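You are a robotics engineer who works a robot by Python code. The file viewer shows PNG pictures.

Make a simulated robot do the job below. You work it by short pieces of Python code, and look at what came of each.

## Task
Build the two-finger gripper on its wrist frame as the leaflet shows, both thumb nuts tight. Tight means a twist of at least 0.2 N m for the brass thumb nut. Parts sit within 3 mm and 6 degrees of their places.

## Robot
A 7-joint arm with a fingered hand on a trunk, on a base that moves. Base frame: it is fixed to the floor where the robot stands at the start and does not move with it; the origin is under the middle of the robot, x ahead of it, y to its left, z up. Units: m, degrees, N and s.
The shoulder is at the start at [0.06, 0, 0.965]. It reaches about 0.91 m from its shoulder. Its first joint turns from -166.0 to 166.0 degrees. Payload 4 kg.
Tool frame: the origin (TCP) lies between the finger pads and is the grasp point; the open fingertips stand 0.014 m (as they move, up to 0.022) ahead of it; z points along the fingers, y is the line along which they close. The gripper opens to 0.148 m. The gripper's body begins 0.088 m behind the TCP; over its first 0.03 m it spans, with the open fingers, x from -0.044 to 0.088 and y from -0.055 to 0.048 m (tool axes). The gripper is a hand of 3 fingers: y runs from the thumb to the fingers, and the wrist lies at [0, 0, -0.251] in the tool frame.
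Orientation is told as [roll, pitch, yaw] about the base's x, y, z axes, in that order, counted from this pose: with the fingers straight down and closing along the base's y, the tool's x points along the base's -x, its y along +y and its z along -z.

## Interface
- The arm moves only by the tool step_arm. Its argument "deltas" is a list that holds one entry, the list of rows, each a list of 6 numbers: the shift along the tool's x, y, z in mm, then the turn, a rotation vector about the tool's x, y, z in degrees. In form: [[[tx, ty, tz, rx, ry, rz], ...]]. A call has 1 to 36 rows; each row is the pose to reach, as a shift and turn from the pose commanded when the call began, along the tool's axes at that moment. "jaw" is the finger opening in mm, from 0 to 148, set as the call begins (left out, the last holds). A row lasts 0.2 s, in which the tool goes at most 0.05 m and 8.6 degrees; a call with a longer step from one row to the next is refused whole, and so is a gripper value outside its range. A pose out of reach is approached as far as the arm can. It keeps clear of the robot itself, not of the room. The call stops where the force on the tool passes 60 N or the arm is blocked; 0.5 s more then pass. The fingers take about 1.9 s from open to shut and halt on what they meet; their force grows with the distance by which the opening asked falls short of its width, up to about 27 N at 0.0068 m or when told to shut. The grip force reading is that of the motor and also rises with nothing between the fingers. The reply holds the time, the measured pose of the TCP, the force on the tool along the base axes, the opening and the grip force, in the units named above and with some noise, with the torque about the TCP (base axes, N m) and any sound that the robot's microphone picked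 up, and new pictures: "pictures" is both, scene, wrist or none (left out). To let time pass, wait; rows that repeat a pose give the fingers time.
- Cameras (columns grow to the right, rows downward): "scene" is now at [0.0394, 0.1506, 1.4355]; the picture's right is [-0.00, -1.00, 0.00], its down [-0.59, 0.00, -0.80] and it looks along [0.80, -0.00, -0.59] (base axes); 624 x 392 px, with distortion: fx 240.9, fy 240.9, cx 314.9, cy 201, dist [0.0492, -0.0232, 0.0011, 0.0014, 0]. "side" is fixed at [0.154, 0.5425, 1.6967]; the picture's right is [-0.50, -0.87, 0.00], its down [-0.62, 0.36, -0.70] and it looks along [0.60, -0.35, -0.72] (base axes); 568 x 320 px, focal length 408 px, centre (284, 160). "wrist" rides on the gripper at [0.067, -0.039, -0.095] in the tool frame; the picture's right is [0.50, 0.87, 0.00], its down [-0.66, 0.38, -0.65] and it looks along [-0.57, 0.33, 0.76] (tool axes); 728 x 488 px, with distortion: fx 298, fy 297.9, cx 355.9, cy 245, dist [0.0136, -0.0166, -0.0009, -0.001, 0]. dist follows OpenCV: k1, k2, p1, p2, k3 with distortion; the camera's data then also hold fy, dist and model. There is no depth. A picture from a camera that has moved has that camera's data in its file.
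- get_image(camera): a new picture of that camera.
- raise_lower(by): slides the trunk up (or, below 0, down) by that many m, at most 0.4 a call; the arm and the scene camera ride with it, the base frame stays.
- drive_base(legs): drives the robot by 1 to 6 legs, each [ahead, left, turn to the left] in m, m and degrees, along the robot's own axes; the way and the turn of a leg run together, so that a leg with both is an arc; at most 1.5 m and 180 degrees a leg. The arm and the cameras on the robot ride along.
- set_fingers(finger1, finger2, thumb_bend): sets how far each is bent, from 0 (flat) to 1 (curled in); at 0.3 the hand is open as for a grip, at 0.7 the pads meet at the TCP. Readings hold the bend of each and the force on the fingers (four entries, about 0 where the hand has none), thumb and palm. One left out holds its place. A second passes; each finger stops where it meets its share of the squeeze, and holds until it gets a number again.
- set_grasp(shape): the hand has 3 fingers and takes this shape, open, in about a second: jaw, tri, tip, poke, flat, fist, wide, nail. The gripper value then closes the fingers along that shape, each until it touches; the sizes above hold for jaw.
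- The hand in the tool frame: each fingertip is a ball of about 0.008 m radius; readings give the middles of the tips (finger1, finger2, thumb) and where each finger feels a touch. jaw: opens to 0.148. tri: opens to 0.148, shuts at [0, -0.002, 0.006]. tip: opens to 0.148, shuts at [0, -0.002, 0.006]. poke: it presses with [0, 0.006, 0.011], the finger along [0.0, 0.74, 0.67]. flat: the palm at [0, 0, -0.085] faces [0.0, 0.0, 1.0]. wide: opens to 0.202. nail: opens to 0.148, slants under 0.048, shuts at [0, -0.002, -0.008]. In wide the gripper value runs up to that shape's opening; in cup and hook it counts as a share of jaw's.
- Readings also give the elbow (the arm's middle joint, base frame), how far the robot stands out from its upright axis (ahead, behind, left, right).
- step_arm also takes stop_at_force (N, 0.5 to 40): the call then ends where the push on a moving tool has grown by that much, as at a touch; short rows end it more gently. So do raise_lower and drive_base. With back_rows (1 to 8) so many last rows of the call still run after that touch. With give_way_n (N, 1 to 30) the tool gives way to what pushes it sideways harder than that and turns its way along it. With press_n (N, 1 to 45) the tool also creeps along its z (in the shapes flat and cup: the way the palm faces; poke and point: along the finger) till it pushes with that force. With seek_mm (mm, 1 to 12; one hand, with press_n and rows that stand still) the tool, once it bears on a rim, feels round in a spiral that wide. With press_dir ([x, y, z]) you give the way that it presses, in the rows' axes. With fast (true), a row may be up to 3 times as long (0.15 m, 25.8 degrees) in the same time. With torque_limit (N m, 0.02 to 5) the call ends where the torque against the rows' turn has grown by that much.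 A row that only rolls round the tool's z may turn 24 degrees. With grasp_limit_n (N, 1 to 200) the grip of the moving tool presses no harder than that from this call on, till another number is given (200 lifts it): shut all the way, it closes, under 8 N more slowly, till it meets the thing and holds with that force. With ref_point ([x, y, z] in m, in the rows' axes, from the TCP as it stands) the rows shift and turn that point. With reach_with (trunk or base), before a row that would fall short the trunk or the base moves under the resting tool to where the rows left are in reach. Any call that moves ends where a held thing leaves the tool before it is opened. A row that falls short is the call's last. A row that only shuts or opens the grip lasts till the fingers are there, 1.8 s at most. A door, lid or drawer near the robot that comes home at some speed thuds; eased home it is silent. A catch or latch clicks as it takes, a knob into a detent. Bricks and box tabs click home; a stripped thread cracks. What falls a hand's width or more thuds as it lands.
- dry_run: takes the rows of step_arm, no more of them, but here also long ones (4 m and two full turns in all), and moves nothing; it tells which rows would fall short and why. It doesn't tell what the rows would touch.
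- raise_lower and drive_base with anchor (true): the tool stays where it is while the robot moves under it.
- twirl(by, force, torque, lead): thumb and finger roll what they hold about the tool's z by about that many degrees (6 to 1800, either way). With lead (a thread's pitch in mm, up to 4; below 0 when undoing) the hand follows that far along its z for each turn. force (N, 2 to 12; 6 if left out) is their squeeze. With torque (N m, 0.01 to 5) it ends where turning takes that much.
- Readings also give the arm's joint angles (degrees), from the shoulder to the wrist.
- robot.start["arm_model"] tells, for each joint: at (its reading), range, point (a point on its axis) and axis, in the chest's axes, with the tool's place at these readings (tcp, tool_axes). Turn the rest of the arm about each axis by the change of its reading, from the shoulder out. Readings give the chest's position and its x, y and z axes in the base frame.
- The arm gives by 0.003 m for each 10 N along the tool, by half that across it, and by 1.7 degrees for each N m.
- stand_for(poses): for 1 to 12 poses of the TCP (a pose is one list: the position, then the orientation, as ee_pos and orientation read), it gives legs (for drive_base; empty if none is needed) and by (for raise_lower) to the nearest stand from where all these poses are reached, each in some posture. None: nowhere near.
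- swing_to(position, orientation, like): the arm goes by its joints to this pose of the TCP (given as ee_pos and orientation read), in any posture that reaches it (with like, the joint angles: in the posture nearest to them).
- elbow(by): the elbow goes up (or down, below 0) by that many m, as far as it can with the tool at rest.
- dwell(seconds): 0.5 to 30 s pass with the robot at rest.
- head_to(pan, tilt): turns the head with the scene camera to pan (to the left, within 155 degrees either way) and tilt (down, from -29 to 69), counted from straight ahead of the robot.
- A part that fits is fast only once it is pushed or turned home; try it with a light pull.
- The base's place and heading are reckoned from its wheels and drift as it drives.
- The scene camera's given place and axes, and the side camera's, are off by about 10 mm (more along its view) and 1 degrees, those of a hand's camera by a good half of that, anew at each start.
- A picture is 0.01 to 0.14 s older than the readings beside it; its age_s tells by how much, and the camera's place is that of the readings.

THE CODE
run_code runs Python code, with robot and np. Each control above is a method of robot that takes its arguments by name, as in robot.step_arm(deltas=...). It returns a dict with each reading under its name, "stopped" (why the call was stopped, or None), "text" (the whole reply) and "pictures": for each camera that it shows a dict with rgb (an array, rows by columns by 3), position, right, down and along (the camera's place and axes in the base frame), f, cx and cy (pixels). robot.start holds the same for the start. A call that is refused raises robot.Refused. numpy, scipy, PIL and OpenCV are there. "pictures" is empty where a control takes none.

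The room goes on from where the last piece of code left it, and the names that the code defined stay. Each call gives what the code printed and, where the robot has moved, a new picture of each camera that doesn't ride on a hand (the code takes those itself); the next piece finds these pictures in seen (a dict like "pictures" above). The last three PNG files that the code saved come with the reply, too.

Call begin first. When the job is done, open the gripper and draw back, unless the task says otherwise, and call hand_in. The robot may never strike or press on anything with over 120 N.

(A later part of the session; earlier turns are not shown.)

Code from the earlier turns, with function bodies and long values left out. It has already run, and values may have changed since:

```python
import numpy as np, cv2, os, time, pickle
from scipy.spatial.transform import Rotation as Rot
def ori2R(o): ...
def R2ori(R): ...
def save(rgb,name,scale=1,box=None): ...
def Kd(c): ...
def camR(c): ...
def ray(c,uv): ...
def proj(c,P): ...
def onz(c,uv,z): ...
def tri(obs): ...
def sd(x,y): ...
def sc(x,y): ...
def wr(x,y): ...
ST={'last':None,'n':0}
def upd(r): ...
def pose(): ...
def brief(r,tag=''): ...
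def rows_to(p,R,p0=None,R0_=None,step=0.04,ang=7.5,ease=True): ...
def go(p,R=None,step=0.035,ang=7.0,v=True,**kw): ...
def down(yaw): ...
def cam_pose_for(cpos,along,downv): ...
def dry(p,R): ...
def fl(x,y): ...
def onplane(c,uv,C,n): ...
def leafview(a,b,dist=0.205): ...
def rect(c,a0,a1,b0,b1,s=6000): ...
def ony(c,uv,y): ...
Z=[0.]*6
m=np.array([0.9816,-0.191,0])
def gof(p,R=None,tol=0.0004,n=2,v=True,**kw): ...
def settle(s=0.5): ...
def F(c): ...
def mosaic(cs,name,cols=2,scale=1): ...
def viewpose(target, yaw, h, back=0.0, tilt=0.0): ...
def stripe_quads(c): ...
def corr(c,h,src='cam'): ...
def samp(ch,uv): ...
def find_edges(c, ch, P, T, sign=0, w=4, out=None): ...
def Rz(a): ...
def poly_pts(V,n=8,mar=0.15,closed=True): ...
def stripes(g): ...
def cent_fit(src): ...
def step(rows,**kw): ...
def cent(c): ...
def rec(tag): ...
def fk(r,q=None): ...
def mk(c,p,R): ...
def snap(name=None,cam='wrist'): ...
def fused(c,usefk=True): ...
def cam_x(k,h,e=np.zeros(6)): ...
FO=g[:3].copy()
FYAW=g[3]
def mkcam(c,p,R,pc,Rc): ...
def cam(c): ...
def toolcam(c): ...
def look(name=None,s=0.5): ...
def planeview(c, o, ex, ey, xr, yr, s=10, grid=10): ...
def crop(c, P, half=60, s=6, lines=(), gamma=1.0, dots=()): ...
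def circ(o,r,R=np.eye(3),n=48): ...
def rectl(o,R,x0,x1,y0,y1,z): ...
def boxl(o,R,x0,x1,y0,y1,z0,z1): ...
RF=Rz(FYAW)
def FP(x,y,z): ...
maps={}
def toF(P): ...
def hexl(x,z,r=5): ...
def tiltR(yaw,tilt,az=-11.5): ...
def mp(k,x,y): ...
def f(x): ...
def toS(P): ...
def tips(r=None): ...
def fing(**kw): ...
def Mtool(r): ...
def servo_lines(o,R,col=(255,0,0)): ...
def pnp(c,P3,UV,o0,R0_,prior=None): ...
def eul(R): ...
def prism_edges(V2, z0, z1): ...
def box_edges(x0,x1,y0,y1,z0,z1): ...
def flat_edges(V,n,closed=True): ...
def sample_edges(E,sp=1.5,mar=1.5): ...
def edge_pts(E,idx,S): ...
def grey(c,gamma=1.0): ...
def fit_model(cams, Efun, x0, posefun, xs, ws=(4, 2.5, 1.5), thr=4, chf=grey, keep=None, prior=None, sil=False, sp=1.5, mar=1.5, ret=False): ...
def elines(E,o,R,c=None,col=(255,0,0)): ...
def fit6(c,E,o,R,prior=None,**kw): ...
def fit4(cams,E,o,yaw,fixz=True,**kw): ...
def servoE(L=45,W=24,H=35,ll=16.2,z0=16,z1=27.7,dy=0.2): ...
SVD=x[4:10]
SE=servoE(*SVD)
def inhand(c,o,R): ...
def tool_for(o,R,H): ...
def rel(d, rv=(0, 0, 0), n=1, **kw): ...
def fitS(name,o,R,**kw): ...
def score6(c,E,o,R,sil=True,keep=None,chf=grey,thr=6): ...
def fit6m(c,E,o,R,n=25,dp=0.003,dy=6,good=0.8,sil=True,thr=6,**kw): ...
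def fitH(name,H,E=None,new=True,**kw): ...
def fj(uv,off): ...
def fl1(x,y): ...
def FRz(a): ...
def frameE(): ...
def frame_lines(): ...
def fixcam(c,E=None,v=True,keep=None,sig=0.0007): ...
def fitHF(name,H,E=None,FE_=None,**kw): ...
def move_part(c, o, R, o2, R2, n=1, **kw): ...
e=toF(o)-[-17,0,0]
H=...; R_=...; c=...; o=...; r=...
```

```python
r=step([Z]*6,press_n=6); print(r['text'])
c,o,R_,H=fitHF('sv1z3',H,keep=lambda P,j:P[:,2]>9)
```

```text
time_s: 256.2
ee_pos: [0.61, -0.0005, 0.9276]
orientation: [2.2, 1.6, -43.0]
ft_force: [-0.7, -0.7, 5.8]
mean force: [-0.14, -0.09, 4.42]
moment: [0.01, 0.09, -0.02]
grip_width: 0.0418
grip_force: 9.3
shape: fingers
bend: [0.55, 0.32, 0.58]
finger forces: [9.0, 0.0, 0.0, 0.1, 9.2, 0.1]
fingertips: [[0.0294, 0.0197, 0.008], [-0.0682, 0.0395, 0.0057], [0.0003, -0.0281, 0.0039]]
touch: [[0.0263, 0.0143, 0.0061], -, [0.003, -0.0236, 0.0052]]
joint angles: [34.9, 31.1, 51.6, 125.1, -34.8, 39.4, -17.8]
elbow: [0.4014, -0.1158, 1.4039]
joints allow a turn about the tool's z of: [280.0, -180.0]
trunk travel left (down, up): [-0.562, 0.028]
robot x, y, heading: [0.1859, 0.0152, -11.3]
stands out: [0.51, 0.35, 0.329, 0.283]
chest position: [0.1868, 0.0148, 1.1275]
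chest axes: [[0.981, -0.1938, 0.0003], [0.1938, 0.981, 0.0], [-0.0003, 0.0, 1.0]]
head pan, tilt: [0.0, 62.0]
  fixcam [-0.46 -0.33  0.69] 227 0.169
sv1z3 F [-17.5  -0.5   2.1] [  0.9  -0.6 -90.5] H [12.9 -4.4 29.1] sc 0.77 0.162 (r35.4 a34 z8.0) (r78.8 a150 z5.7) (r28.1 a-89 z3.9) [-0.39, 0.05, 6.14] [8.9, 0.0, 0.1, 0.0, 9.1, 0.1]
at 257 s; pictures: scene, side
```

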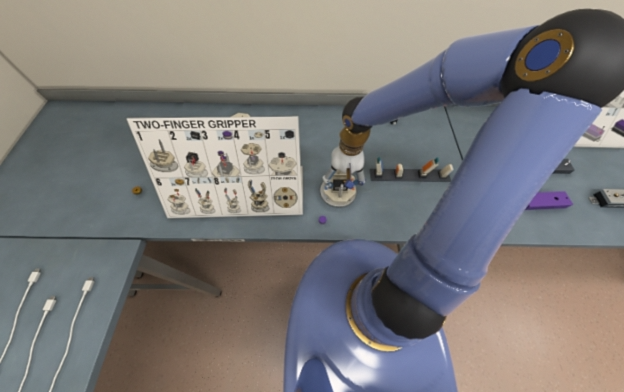

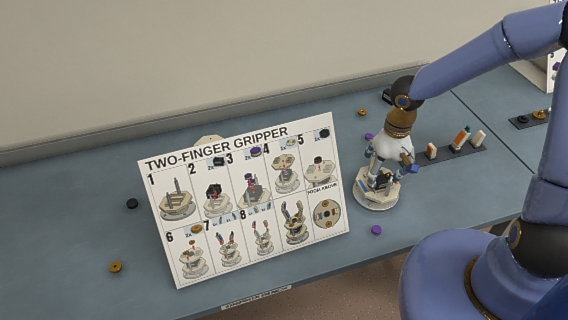

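```python
rel([0,0,1.2])
fing(finger1=0.49,thumb_bend=0.49)
rel([0,0,70],n=4)
step([Z],jaw=120)
ks=[]
for i,(yaw,h,back) in enumerate([(-41,0.11,0.02),(10,0.11,0.02),(55,0.11,0.03)]):
    p,R=viewpose(FO,yaw,h,back,0); go(p,R,v=False); look(f'a{i}'); ks.append(f'a{i}')
cams=[fixcam(cam(k)) for k in ks]
o,yaw,info=fit4(cams,SE,FP(-17.5,-0.5,1),FYAW-90,fixz=False,thr=6,sil=True,keep=lambda P,j:P[:,2]>9); print(toF(o),yaw-FYAW,info['med'])
mosaic([crop(c,FP(0,0,20),(90,90),4,elines(SE,o,Rz(yaw),c)+frame_lines(),0.8)[0] for c in cams],'a.png')
```

```text
{'finger1': 0.49, 'thumb_bend': 0.49} [0.49, 0.32, 0.47] (r47.1 a30 z5.4) (r78.8 a150 z5.7) (r46.7 a-88 z5.2) [0.1, 0.1, 0.0, 0.0, 0.0, 0.0] 0.0678 0.1 None
  fixcam [-0.65 -0.55  0.64] 301 0.142
  fixcam [ 0.2  -0.04  0.94] 264 0.114
  fixcam [-0.12 -0.85  0.88] 272 0.165
[-17.5828  -0.3292   1.5566] -90.06107759441694 0.19906272642774686
at 266 s; pictures: scene, side, a.png
```

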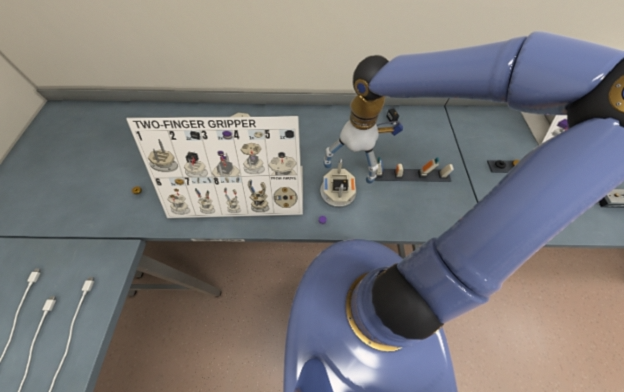

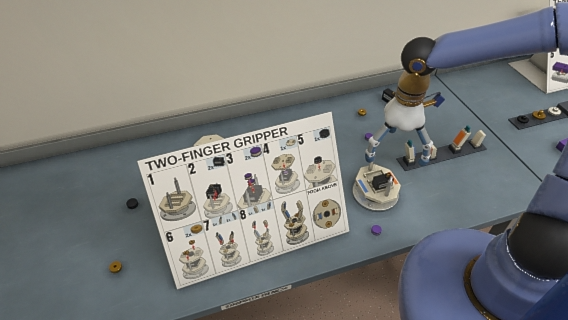

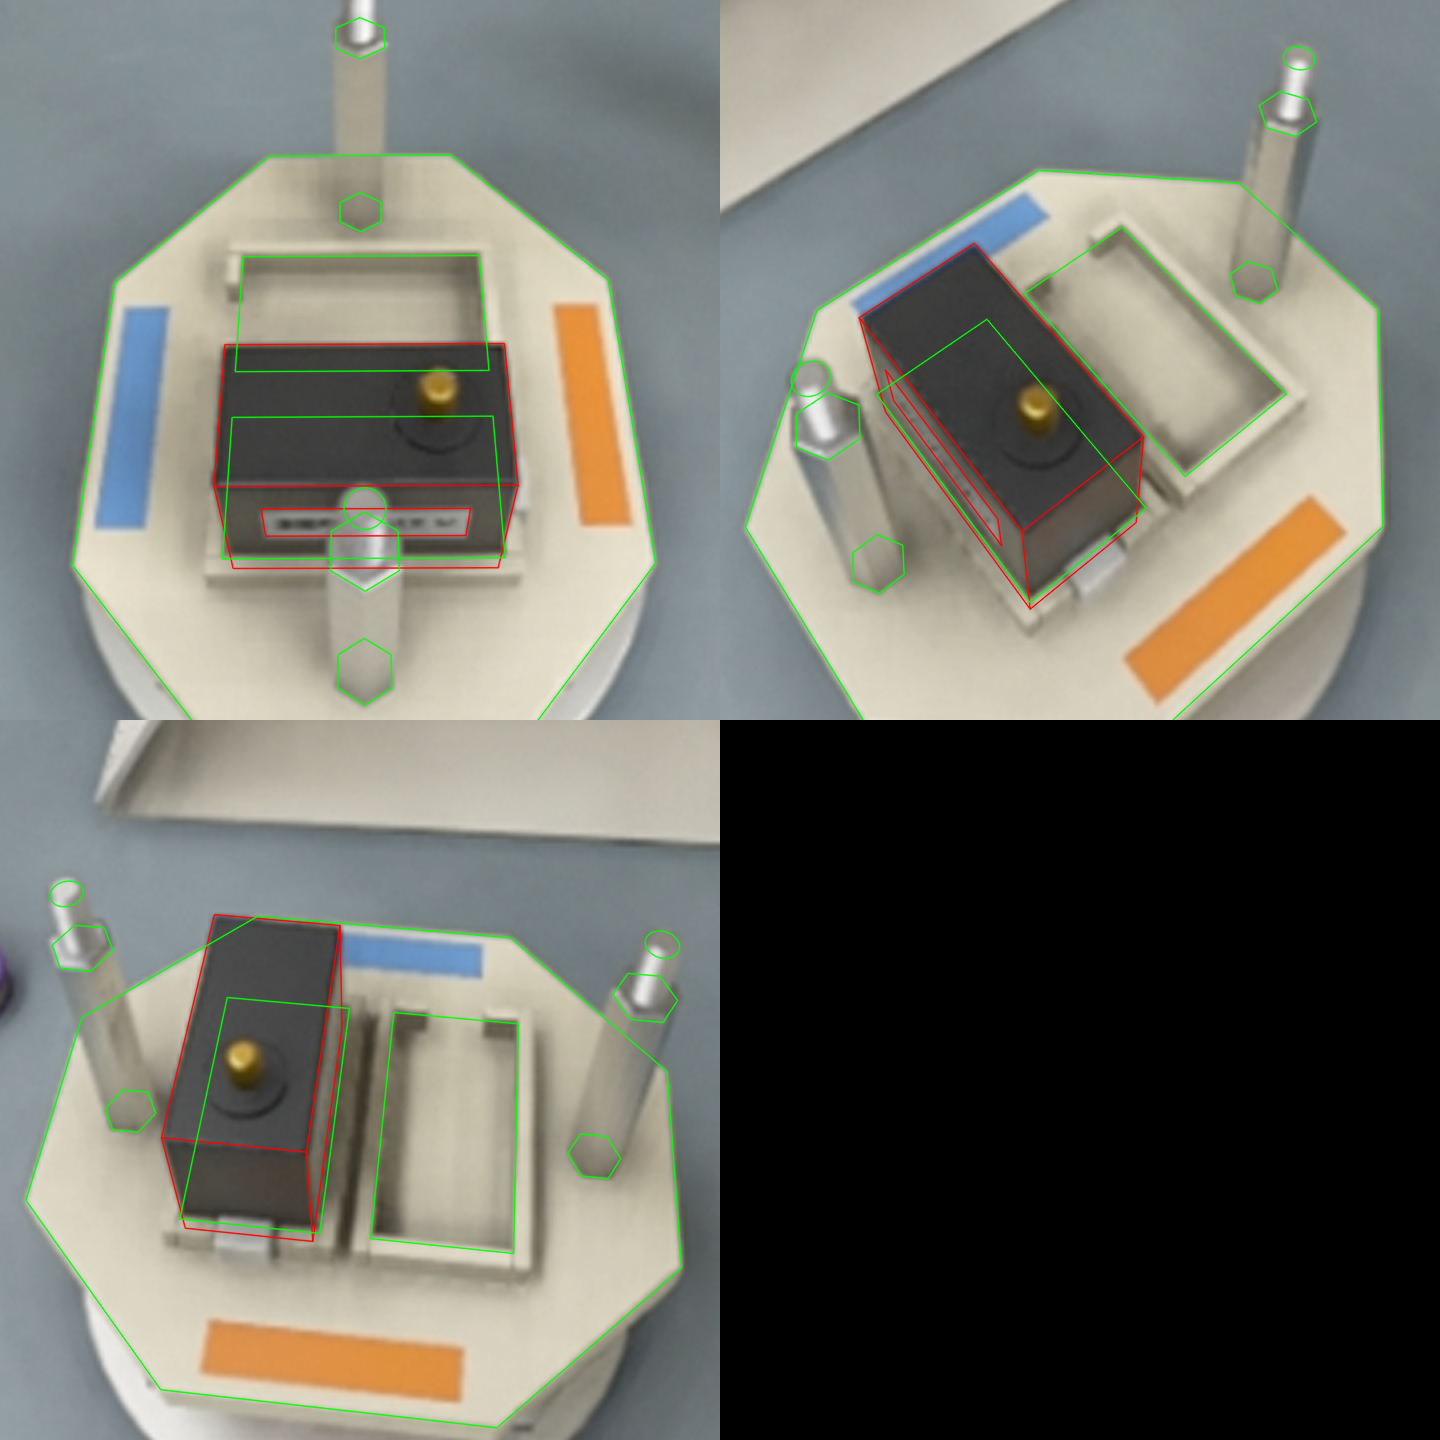

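```python
go([0.66,-0.08,1.06],down(0),v=False); go([0.78,-0.2,1.02],down(-55),v=False)
S2=np.array([0.905,-0.285,0.87])
for nm,yaw,p in [('sv2a',-55,[0.85,-0.26,0.95]),('sv2b',-100,[0.885,-0.245,0.94])]:
    R=tiltR(yaw,14,-24); t_=dry(p,R)
    if not t_.startswith('every'): print(nm,t_); continue
    go(p,R,v=False,jaw=100); look(nm); print(ST['last']['joint angles'])
ims=[]
for k in ['sv2a','sv2b']:
    im,maps[k]=crop(cam(k),S2,72,5,gamma=0.6); ims.append(im)
mosaic(ims,'a.png')
```

```text
[32.5, 59.9, 42.6, 62.1, -43.9, 57.9, -36.8]
[22.9, 64.2, 33.6, 49.5, -35.6, 59.7, 3.5]
at 274 s; pictures: scene, side, a.png
```

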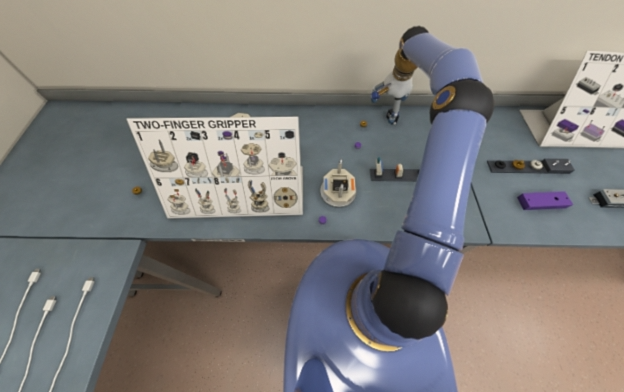

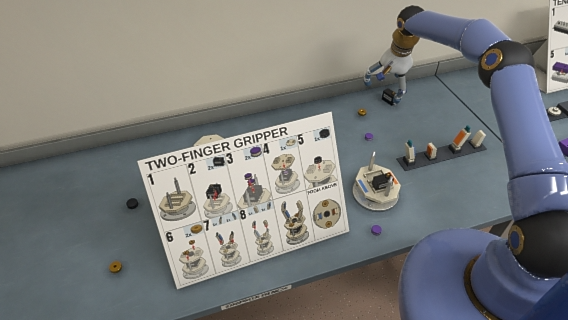

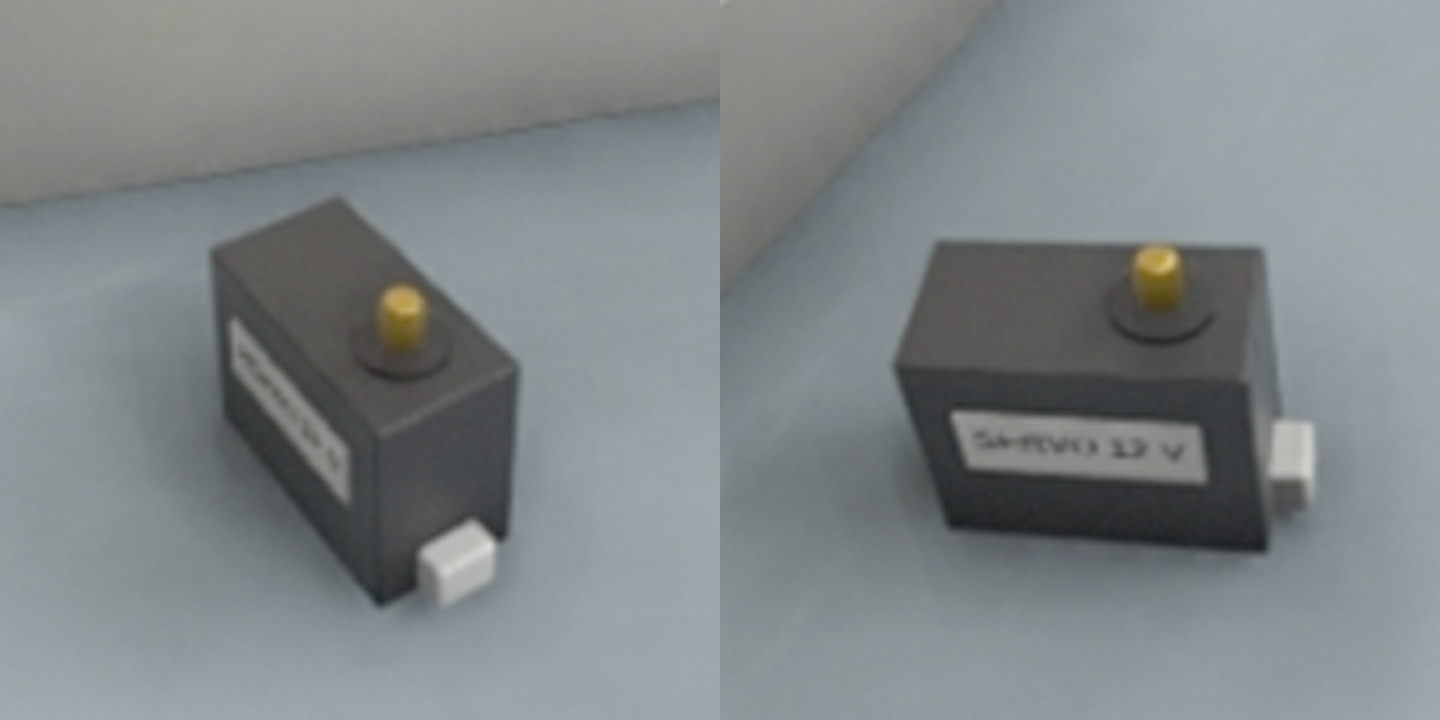

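```python
P3=[(-22.5,-12,35),(-22.5,12,35),(22.5,12,35),(22.5,-12,35),(-22.5,-12,0),(22.5,-12,0)]
o,R_,e=pnp(cam('sv2b'),P3,[mp('sv2b',*u_) for u_ in [(894,366),(938,240),(1263,249),(1245,382),(949,527),(1268,551)]],S2,Rz(-160)); print(o,eul(R_),e)
so,syaw,info=fit4([cam('sv2a'),cam('sv2b')],SE,o,eul(R_)[2],fixz=False,thr=6,sil=True); print(so,syaw,info['med'],so@m)
TZ=0.851
az=syaw+90
for tl,daz in [(25,0),(30,0),(35,0),(22,15),(25,12),(28,10)]:
    R=tiltR(az-30,tl,az+daz); p=np.array([so[0],so[1],TZ+0.025])-R@Mtool(35.2); print(tl,daz,p,dry(p,R)[:70].replace('\n',' '), '|', dry(p+[0,0,0.05],R)[:30])
```

```text
[ 0.9028 -0.2839  0.8479] [   0.4479    0.1172 -171.9112] 0.41793553073741013
[ 0.9028 -0.2831  0.8485] -172.1257760630986 0.26656932672231554 0.9402894248837201
25 0 [ 0.9047 -0.2964  0.8889] would fall short: row 1 (row 1: the arm is stretched; short by 0.013 m | would fall short: row 1 (row 1
30 0 [ 0.9045 -0.2952  0.89  ] every row is in reach fingertips at the last pose, as now bent (base f | every row is in reach
fingerti
35 0 [ 0.9043 -0.2939  0.891 ] every row is in reach fingertips at the last pose, as now bent (base f | every row is in reach
fingerti
22 15 [ 0.9039 -0.2973  0.8879] every row is in reach fingertips at the last pose, as now bent (base f | every row is in reach
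fingerti
25 12 [ 0.9038 -0.2966  0.8887] every row is in reach fingertips at the last pose, as now bent (base f | every row is in reach
fingerti
28 10 [ 0.9038 -0.2959  0.8894] every row is in reach fingertips at the last pose, as now bent (base f | every row is in reach
fingerti
at 274 s; pictures: scene, side
```

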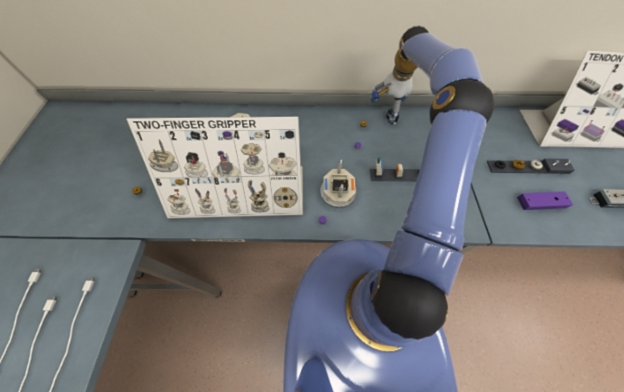

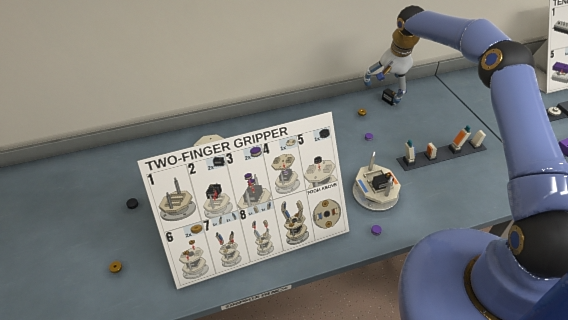

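```python
fing(finger1=0.49,thumb_bend=0.49,finger2=0.52)
R=tiltR(az-30,28,az+10); pg=np.array([so[0],so[1],0.85+0.025])-R@Mtool(35.2)
gof(pg+[0,0,0.045],R); c=look('sv2c'); print(ST['last']['joint angles'])
o,R_,info=fit6m(c,SE,so,Rz(syaw)); print(o,eul(R_),info['score'])
pg=o+[0,0,0.025]-R@Mtool(35.2)
r=gof(pg,R,stop_at_force=5); c=look('sv2d')
o,R_,info=fit6m(c,SE,o,R_); print(o,eul(R_),info['score'], (R_.T@(c['tool'][0]+c['tool'][1]@Mtool(35.2)-o))*1000)
save(crop(c,o+[0,0,0.02],(160,120),4,elines(SE,o,R_,c),0.7)[0],'a.png')
```

```text
{'finger1': 0.49, 'thumb_bend': 0.49, 'finger2': 0.52} [0.49, 0.52, 0.49] (r46.8 a28 z5.8) (r41.3 a150 z6.0) (r47.6 a-90 z6.1) [0.0, 0.0, 0.0, 0.1, 0.1, 0.0] 0.0663 0.0 None
gof time_s=277.3 ee_pos=[0.9044, -0.295, 0.9341] orientation=[18.7, -21.2, -115.8] ft_force=[-0.4, -0.2, 0.3] moment=[0.01, 0.03, -0.03] grip_width=0.0663 grip_force=0.1 stopped=None
[10.9, 71.4, 18.6, 34.9, -45.6, 63.9, 20.7]
[ 0.9016 -0.2827  0.8515] [   0.1019   -0.1314 -172.1586] 0.9560439560439561
gof time_s=281.3 ee_pos=[0.9042, -0.2965, 0.8895] orientation=[18.6, -21.2, -116.2] ft_force=[-0.3, 0.1, -0.5] moment=[-0.03, 0.04, -0.01] grip_width=0.0663 grip_force=0.1 stopped=None
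[ 0.9017 -0.2822  0.8506] [  -0.2312   -0.184  -172.3047] 0.9725274725274725 [-0.4963  1.8444 25.299 ]
at 282 s; pictures: scene, side, a.png
```

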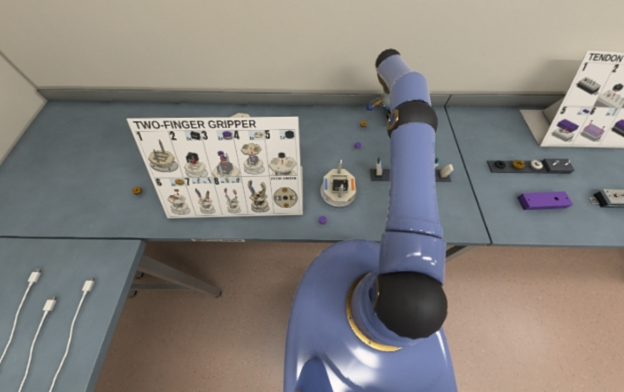

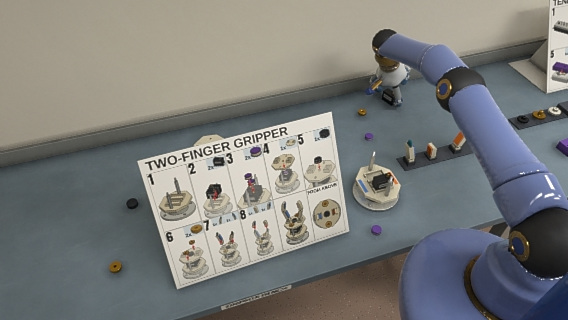

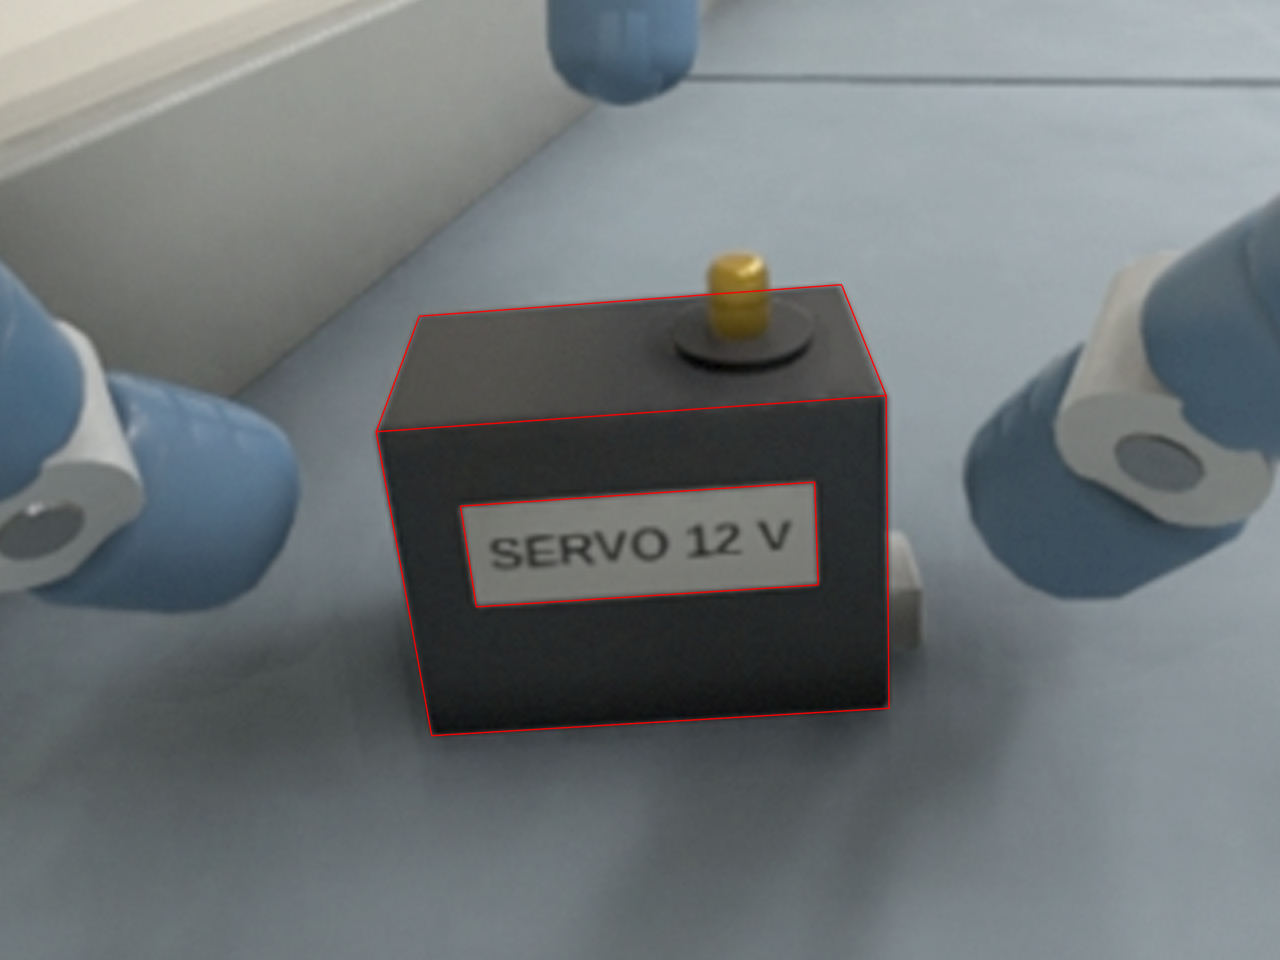

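```python
def pinch(b0,b1,fmin=5.0):
    fing(finger1=b0,thumb_bend=b0)
    r=fing(finger1=b1,thumb_bend=b1); r=settle(0.7)
    for i in range(4):
        ff=min(r['finger forces'][0],r['finger forces'][4])
        if ff>=fmin: break
        T=np.array(r['fingertips']); r1,r3=np.hypot(*T[0,:2]),np.hypot(*T[2,:2])
        r=fing(finger1=b1+0.003*i) if r1>r3 else fing(thumb_bend=b1+0.003*i)
        r=settle(0.7)
    print('pinch',tips(),r['finger forces'])
rel(R_@[0,-1.5,0])
H=inhand(c,o,R_)
pinch(0.55,0.575)
c,o,R_,H=fitH('sv2e',H)
rel([-4,2,10],n=2)
c,o,R_,H=fitH('sv2f',H)
save(crop(c,o+[0,0,0.02],(160,120),4,elines(SE,o,R_,c),0.7)[0],'a.png')
```

```text
{'finger1': 0.55, 'thumb_bend': 0.55} [0.55, 0.52, 0.55] (r35.6 a30 z6.0) (r41.3 a150 z6.0) (r35.8 a-91 z6.1) [0.0, 0.0, 0.0, 0.0, 0.0, 0.0] 0.0471 0.1 None
{'finger1': 0.575, 'thumb_bend': 0.575} [0.57, 0.52, 0.57] (r32.7 a33 z5.6) (r41.3 a150 z6.0) (r32.2 a-89 z5.4) [7.4, 0.0, 0.0, 0.0, 7.4, 0.0] 0.0422 7.6 None
pinch (r32.9 a31 z5.9) (r41.3 a150 z6.0) (r33.0 a-90 z6.4) [7.8, 0.0, 0.0, 0.0, 7.7, 0.1]
sv2e F [ 340.1 -223.6  -45.9] [   0.8    1.4 -160.8] H [ 23.5 -14.4  27.8] sc 0.82 0.109 (r32.9 a31 z5.9) (r41.3 a150 z6.0) (r33.0 a-90 z6.4) [-0.31, -0.01, -0.03] [7.7, 0.1, 0.0, 0.0, 7.7, 0.0]
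sv2f F [ 333.8 -221.6  -36.3] [   0.9    1.4 -160.8] H [ 23.5 -14.4  27.8] sc 0.77 0.089 (r32.9 a31 z5.9) (r41.3 a150 z6.0) (r33.0 a-90 z6.4) [0.17, 0.0, -0.28] [7.7, 0.0, 0.1, 0.0, 7.7, 0.0]
at 287 s; pictures: scene, side, a.png
```

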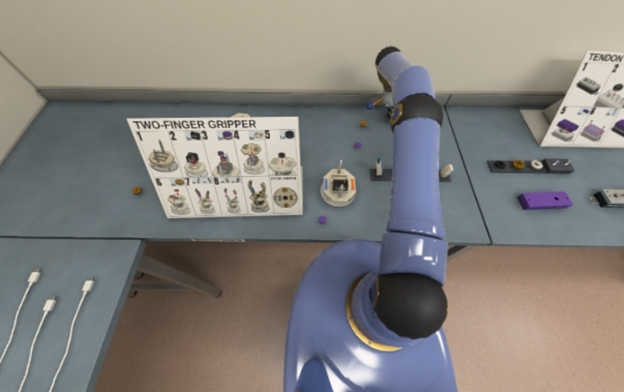

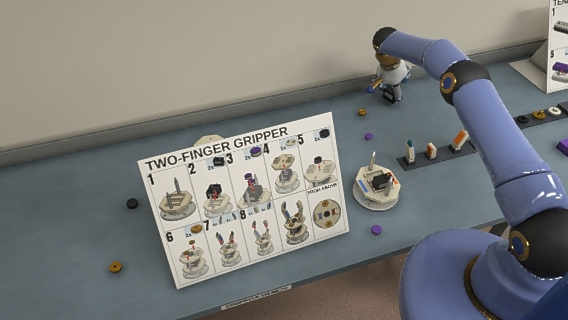

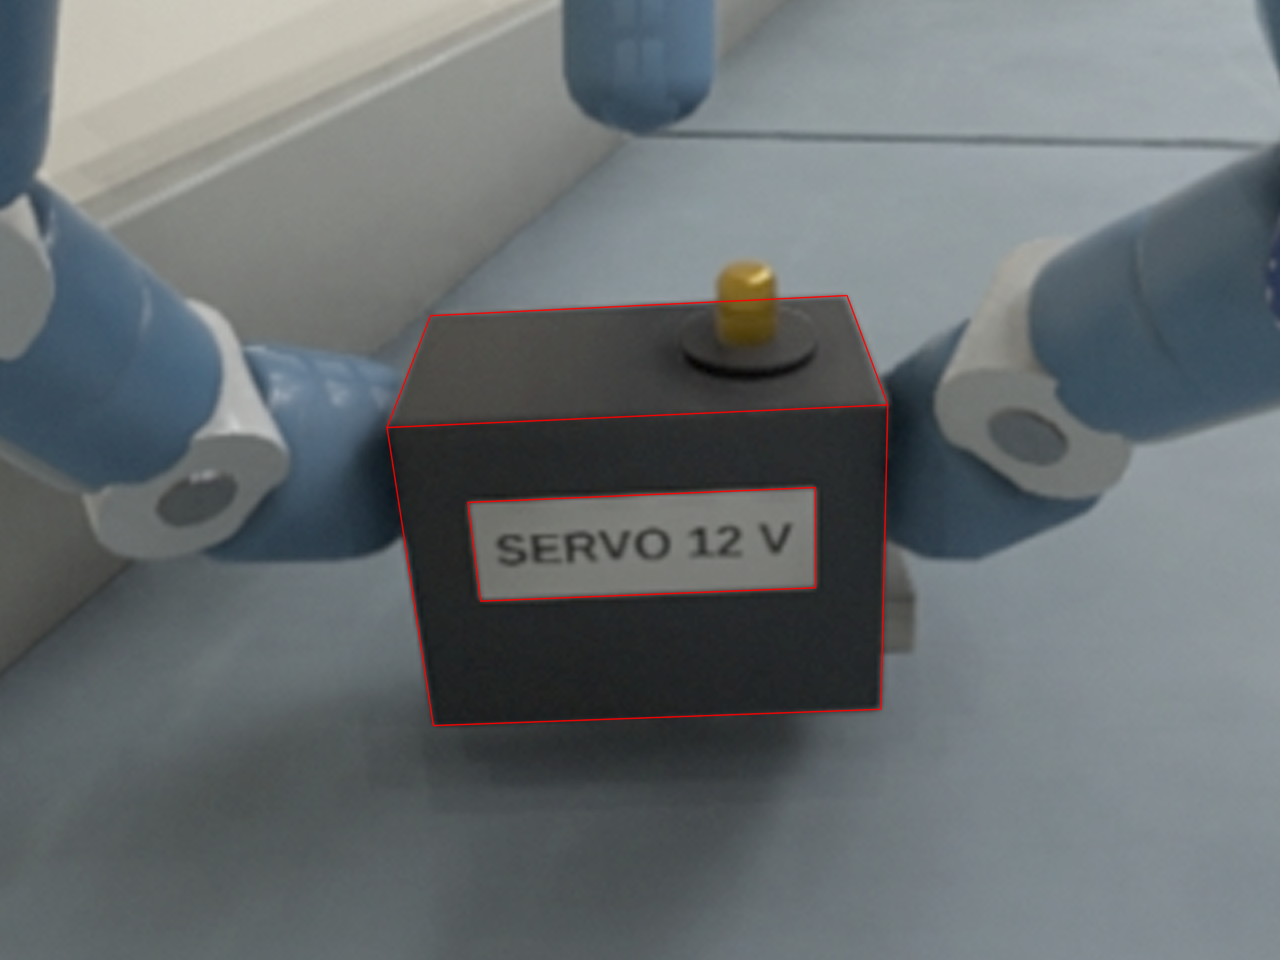

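```python
def carry(H,o2,R2,step_=0.02,ang=4,**kw):
    # move the held part along a straight line, turning about the part
    p,R=pose(); o1=p+R@H[0]; R1=R@H[1]
    rv=Rot.from_matrix(R2@R1.T).as_rotvec()
    n=int(max(1,np.ceil(np.linalg.norm(o2-o1)/step_),np.ceil(np.degrees(np.linalg.norm(rv))/ang)))
    i0=0
    while i0<n:
        p,R=pose(); rows=[]
        for i in range(i0+1,min(n,i0+36)+1):
            pi,Ri=tool_for(o1+(o2-o1)*i/n,Rot.from_rotvec(rv*i/n).as_matrix()@R1,H)
            rows.append(np.r_[R.T@(pi-p)*1000,Rot.from_matrix(R.T@Ri).as_rotvec(degrees=True)])
        t_=robot.dry_run(deltas=[[list(map(float,x)) for x in rows]])['text']
        if not t_.startswith('every'): print('DRY',t_); raise RuntimeError('short')
        r=step(rows,**kw); i0+=36
        if r['stopped']: brief(r); raise RuntimeError('stopped')
    return r
carry(H,np.array([0.84,-0.25,0.90]),Rz(-172))
fing(finger2=0.28)
c,o,R_,H=fitH('sv2g',H)
carry(H,np.array([0.78,-0.20,1.0]),Rz(-172))
r=carry(H,np.array([0.70,-0.10,1.0]),Rz(-281.6)); print(r['joint angles'])
r=carry(H,FP(17,0,90),FRz(90)); print(r['joint angles'])
r=carry(H,FP(17,0,42),FRz(90),0.012); print(r['joint angles'])
c,o,R_,H=fitHF('sv2h',H)
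save(crop(c,o,(170,140),4,elines(SE,o,R_,c)+frame_lines(),0.8)[0],'a.png')
```

```text
{'finger2': 0.28} [0.57, 0.36, 0.57] (r33.2 a33 z5.6) (r70.2 a149 z7.1) (r32.2 a-91 z6.7) [6.3, 0.0, 0.0, 0.1, 6.4, 0.1] 0.0424 6.2 None
sv2g F [ 272.3 -203.9    2.3] [  -0.5    0.4 -161. ] H [ 23.4 -13.8  28.1] sc 0.86 0.081 (r32.6 a34 z5.9) (r71.5 a150 z7.1) (r32.2 a-91 z6.7) [0.42, -0.13, -0.78] [6.5, 0.1, 0.0, 0.0, 6.5, 0.0]
[4.0, 42.9, 7.2, 69.9, -7.1, 94.6, 123.1]
[-1.4, 31.0, 11.9, 93.4, -3.3, 83.1, 133.6]
[-1.9, 35.1, 11.0, 95.9, -3.7, 76.8, 133.5]
  fixcam [ 1.06 -0.21  1.25] 257 0.422
sv2h F [16.4 -1.4 43.4] [-0.1  0.1 89.8] H [ 23.5 -13.7  28.1] sc 0.74 0.112 (r32.6 a34 z5.9) (r71.5 a150 z7.1) (r32.2 a-91 z6.7) [-0.06, -0.06, -0.59] [6.4, 0.0, 0.1, 0.0, 6.4, 0.0]
at 301 s; pictures: scene, side, a.png
```

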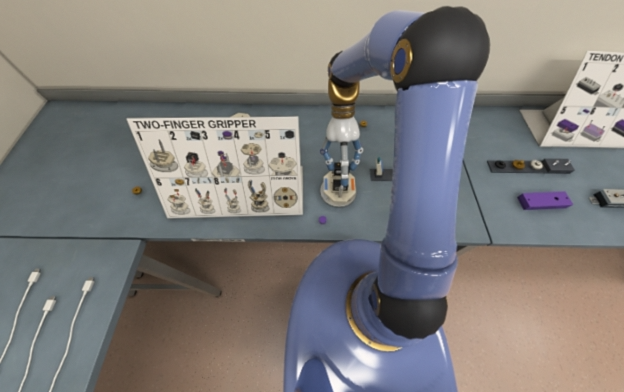

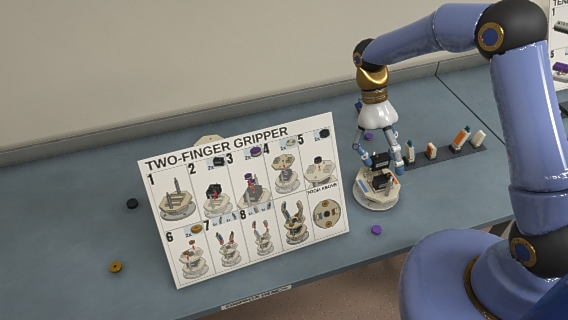

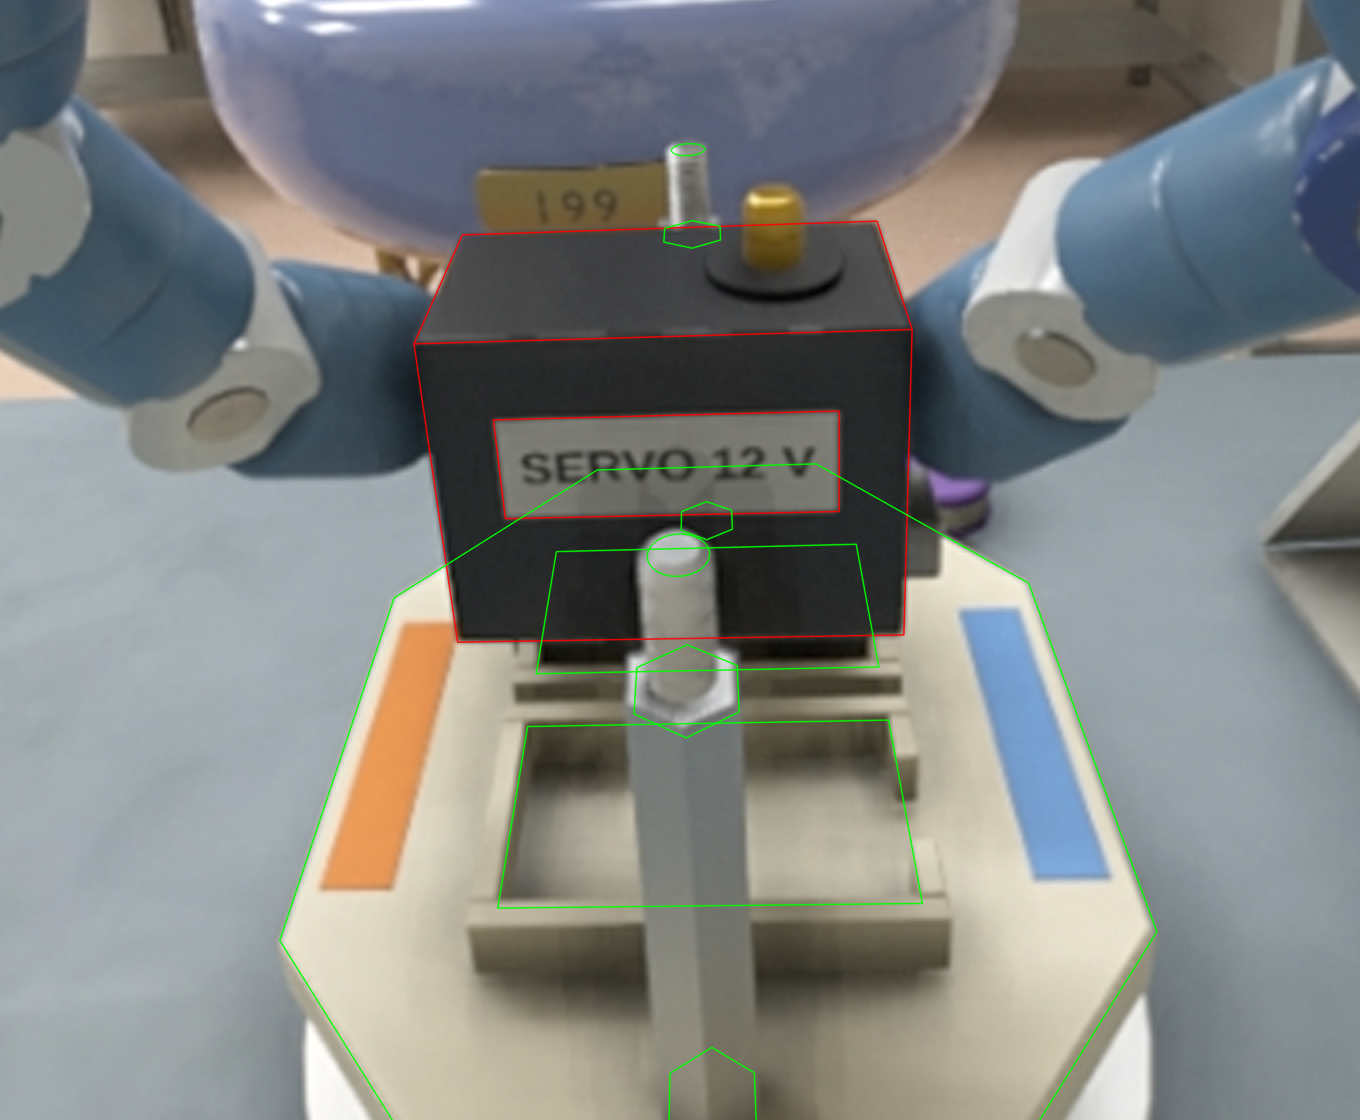

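```python
fing(finger2=0.27)
SE=servoE(*(np.array(SVD)*1.015))
c,o,R_,H=fitHF('sv2i',H)
move_part(c,o,R_,FP(17,0,13),FRz(90),n=6,stop_at_force=4)
c,o,R_,H=fitHF('sv2j',H)
move_part(c,o,R_,FP(17.2,0,10.5),FRz(90),n=3,stop_at_force=4)
c,o,R_,H=fitHF('sv2k',H)
L=[(rectl(FO,RF,4.5,29.5,-23.5,23.5,8),(0,255,0))]
save(crop(c,o,(120,90),6,elines(SE,o,R_,c)+L,0.8)[0],'a.png')
```

```text
{'finger2': 0.27} [0.56, 0.28, 0.58] (r34.2 a31 z5.9) (r84.9 a151 z4.6) (r32.6 a-90 z6.4) [6.1, 0.0, 0.0, 0.1, 6.2, 0.1] 0.0422 5.9 None
  fixcam [ 1.08 -0.22  1.25] 255 0.434
sv2i F [15.3 -2.  41.5] [-0.5  0.1 91.9] H [ 23.6 -13.2  30.3] sc 0.76 0.142 (r34.2 a31 z5.9) (r84.9 a151 z4.6) (r32.6 a-90 z6.4) [-0.37, 0.06, -0.37] [6.0, 0.1, 0.0, 0.0, 6.1, 0.0]
  fixcam [0.2  0.1  0.57] 227 0.433
sv2j F [16.6 -0.6 12.8] [ 0.   0.5 90.1] H [ 23.6 -13.2  30.3] sc 0.68 0.098 (r34.2 a31 z5.9) (r84.9 a151 z4.6) (r32.6 a-90 z6.4) [0.33, 0.3, -0.62] [6.1, 0.0, 0.1, 0.0, 6.1, 0.0]
  fixcam [0.26 0.26 0.43] 227 0.503
sv2k F [16.8  0.2 10.9] [-0.  -0.  90.2] H [ 23.7 -13.1  30.3] sc 0.71 0.101 (r34.2 a31 z5.9) (r84.9 a151 z4.6) (r32.6 a-90 z6.4) [0.19, 0.03, -1.44] [6.1, 0.0, 0.0, 0.1, 6.1, 0.1]
at 306 s; pictures: scene, side, a.png
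```

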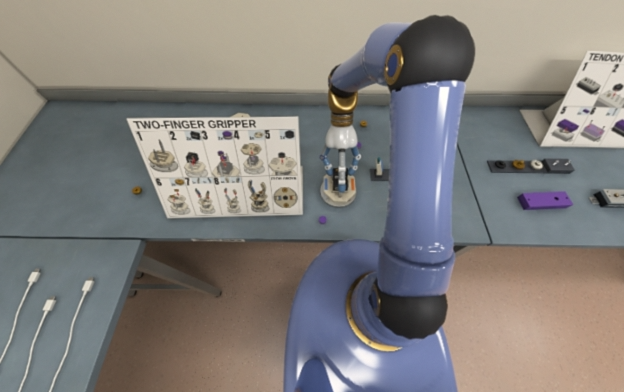

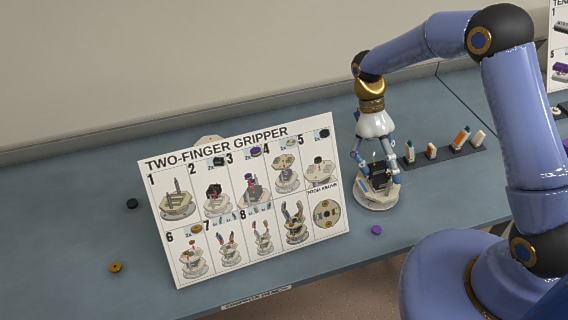

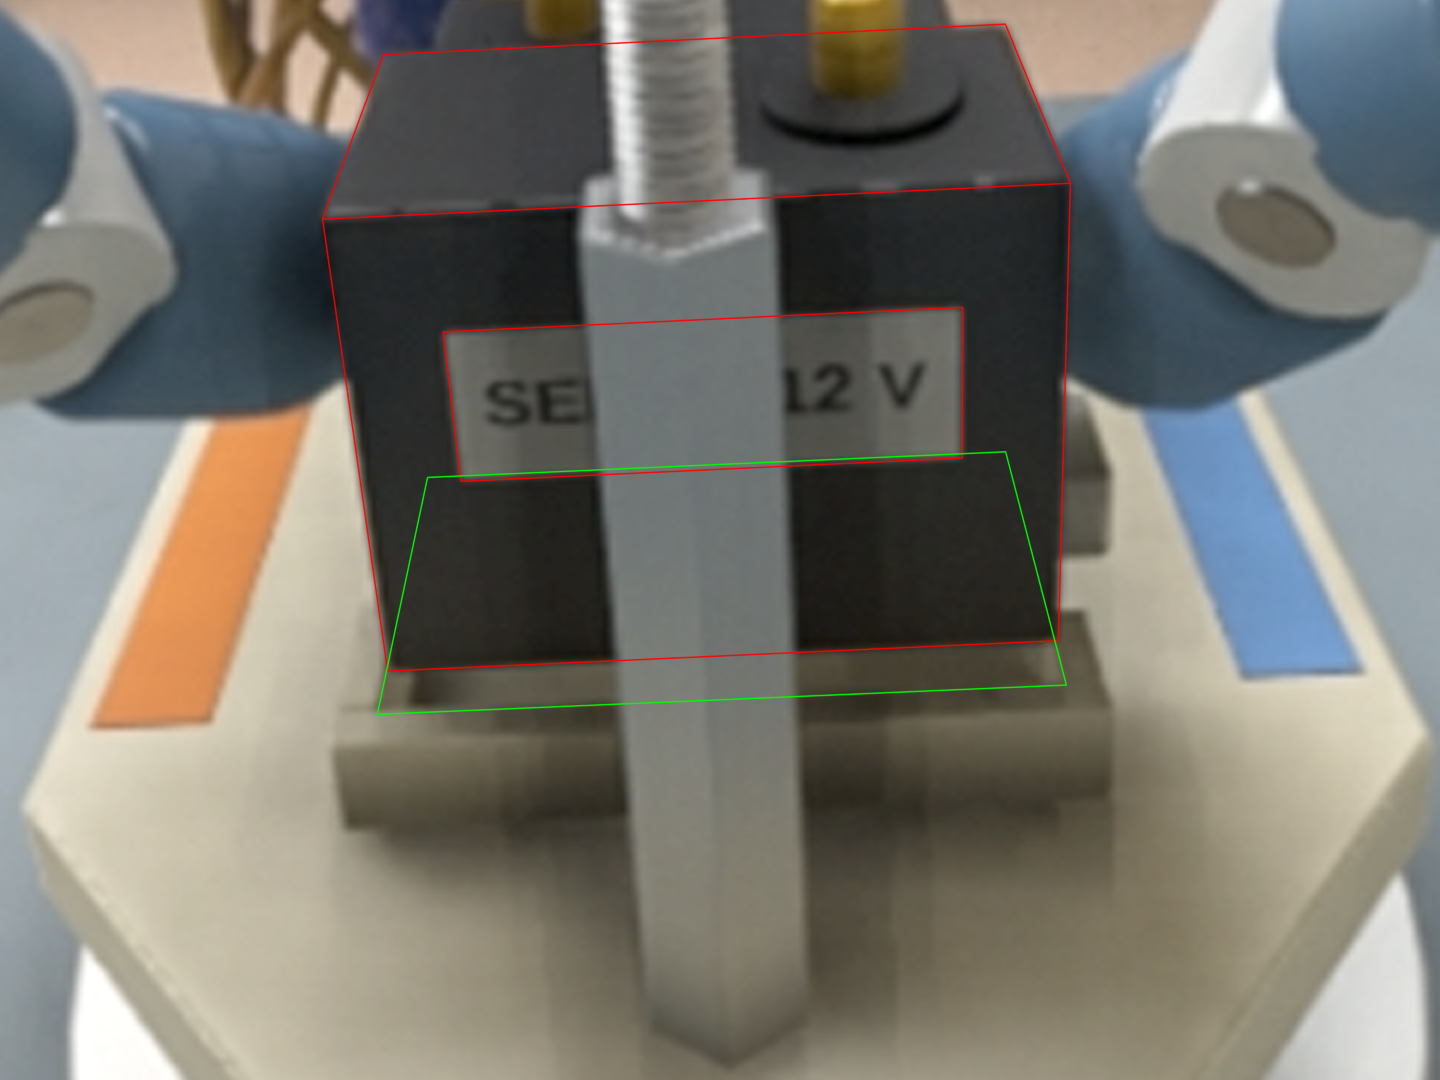

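```python
r=rel(RF@[0.3,-0.2,-5],n=4,stop_at_force=2.5); brief(r)
c,o,R_,H=fitHF('sv2l',H,keep=lambda P,j:P[:,2]>4)
if not r['stopped'] and abs(eul(RF.T@R_)[0])<3:
    r=rel([0,0,-8],n=5,stop_at_force=3); brief(r)
    c,o,R_,H=fitHF('sv2m',H,keep=lambda P,j:P[:,2]>9)
save(crop(c,o+[0,0,0.01],(120,90),6,elines(SE,o,R_,c)+L,0.8)[0],'a.png')
```

```text
time_s=307.5 ee_pos=[0.6243, 0.0059, 0.9449] orientation=[16.7, -22.2, 134.4] ft_force=[-0.1, 0.0, 0.2] moment=[-0.01, -0.04, 0.01] grip_width=0.0422 grip_force=6.5 stopped=stopped in row 4: the force on the tool changed by as much as was asked; the commanded pose now lies on the row's line, as far along as the tool got
  fixcam [ 0.07 -0.43  0.57] 224 0.468
sv2l F [18.  -0.5  7.9] [-2.   0.1 90. ] H [ 24.  -13.   29.7] sc 0.65 0.078 (r34.2 a34 z6.0) (r84.9 a151 z4.6) (r31.0 a-89 z6.9) [-0.02, 0.13, 0.57] [6.3, 0.0, 0.1, 0.0, 6.6, 0.1]
at 308 s; pictures: scene, side, a.png
```

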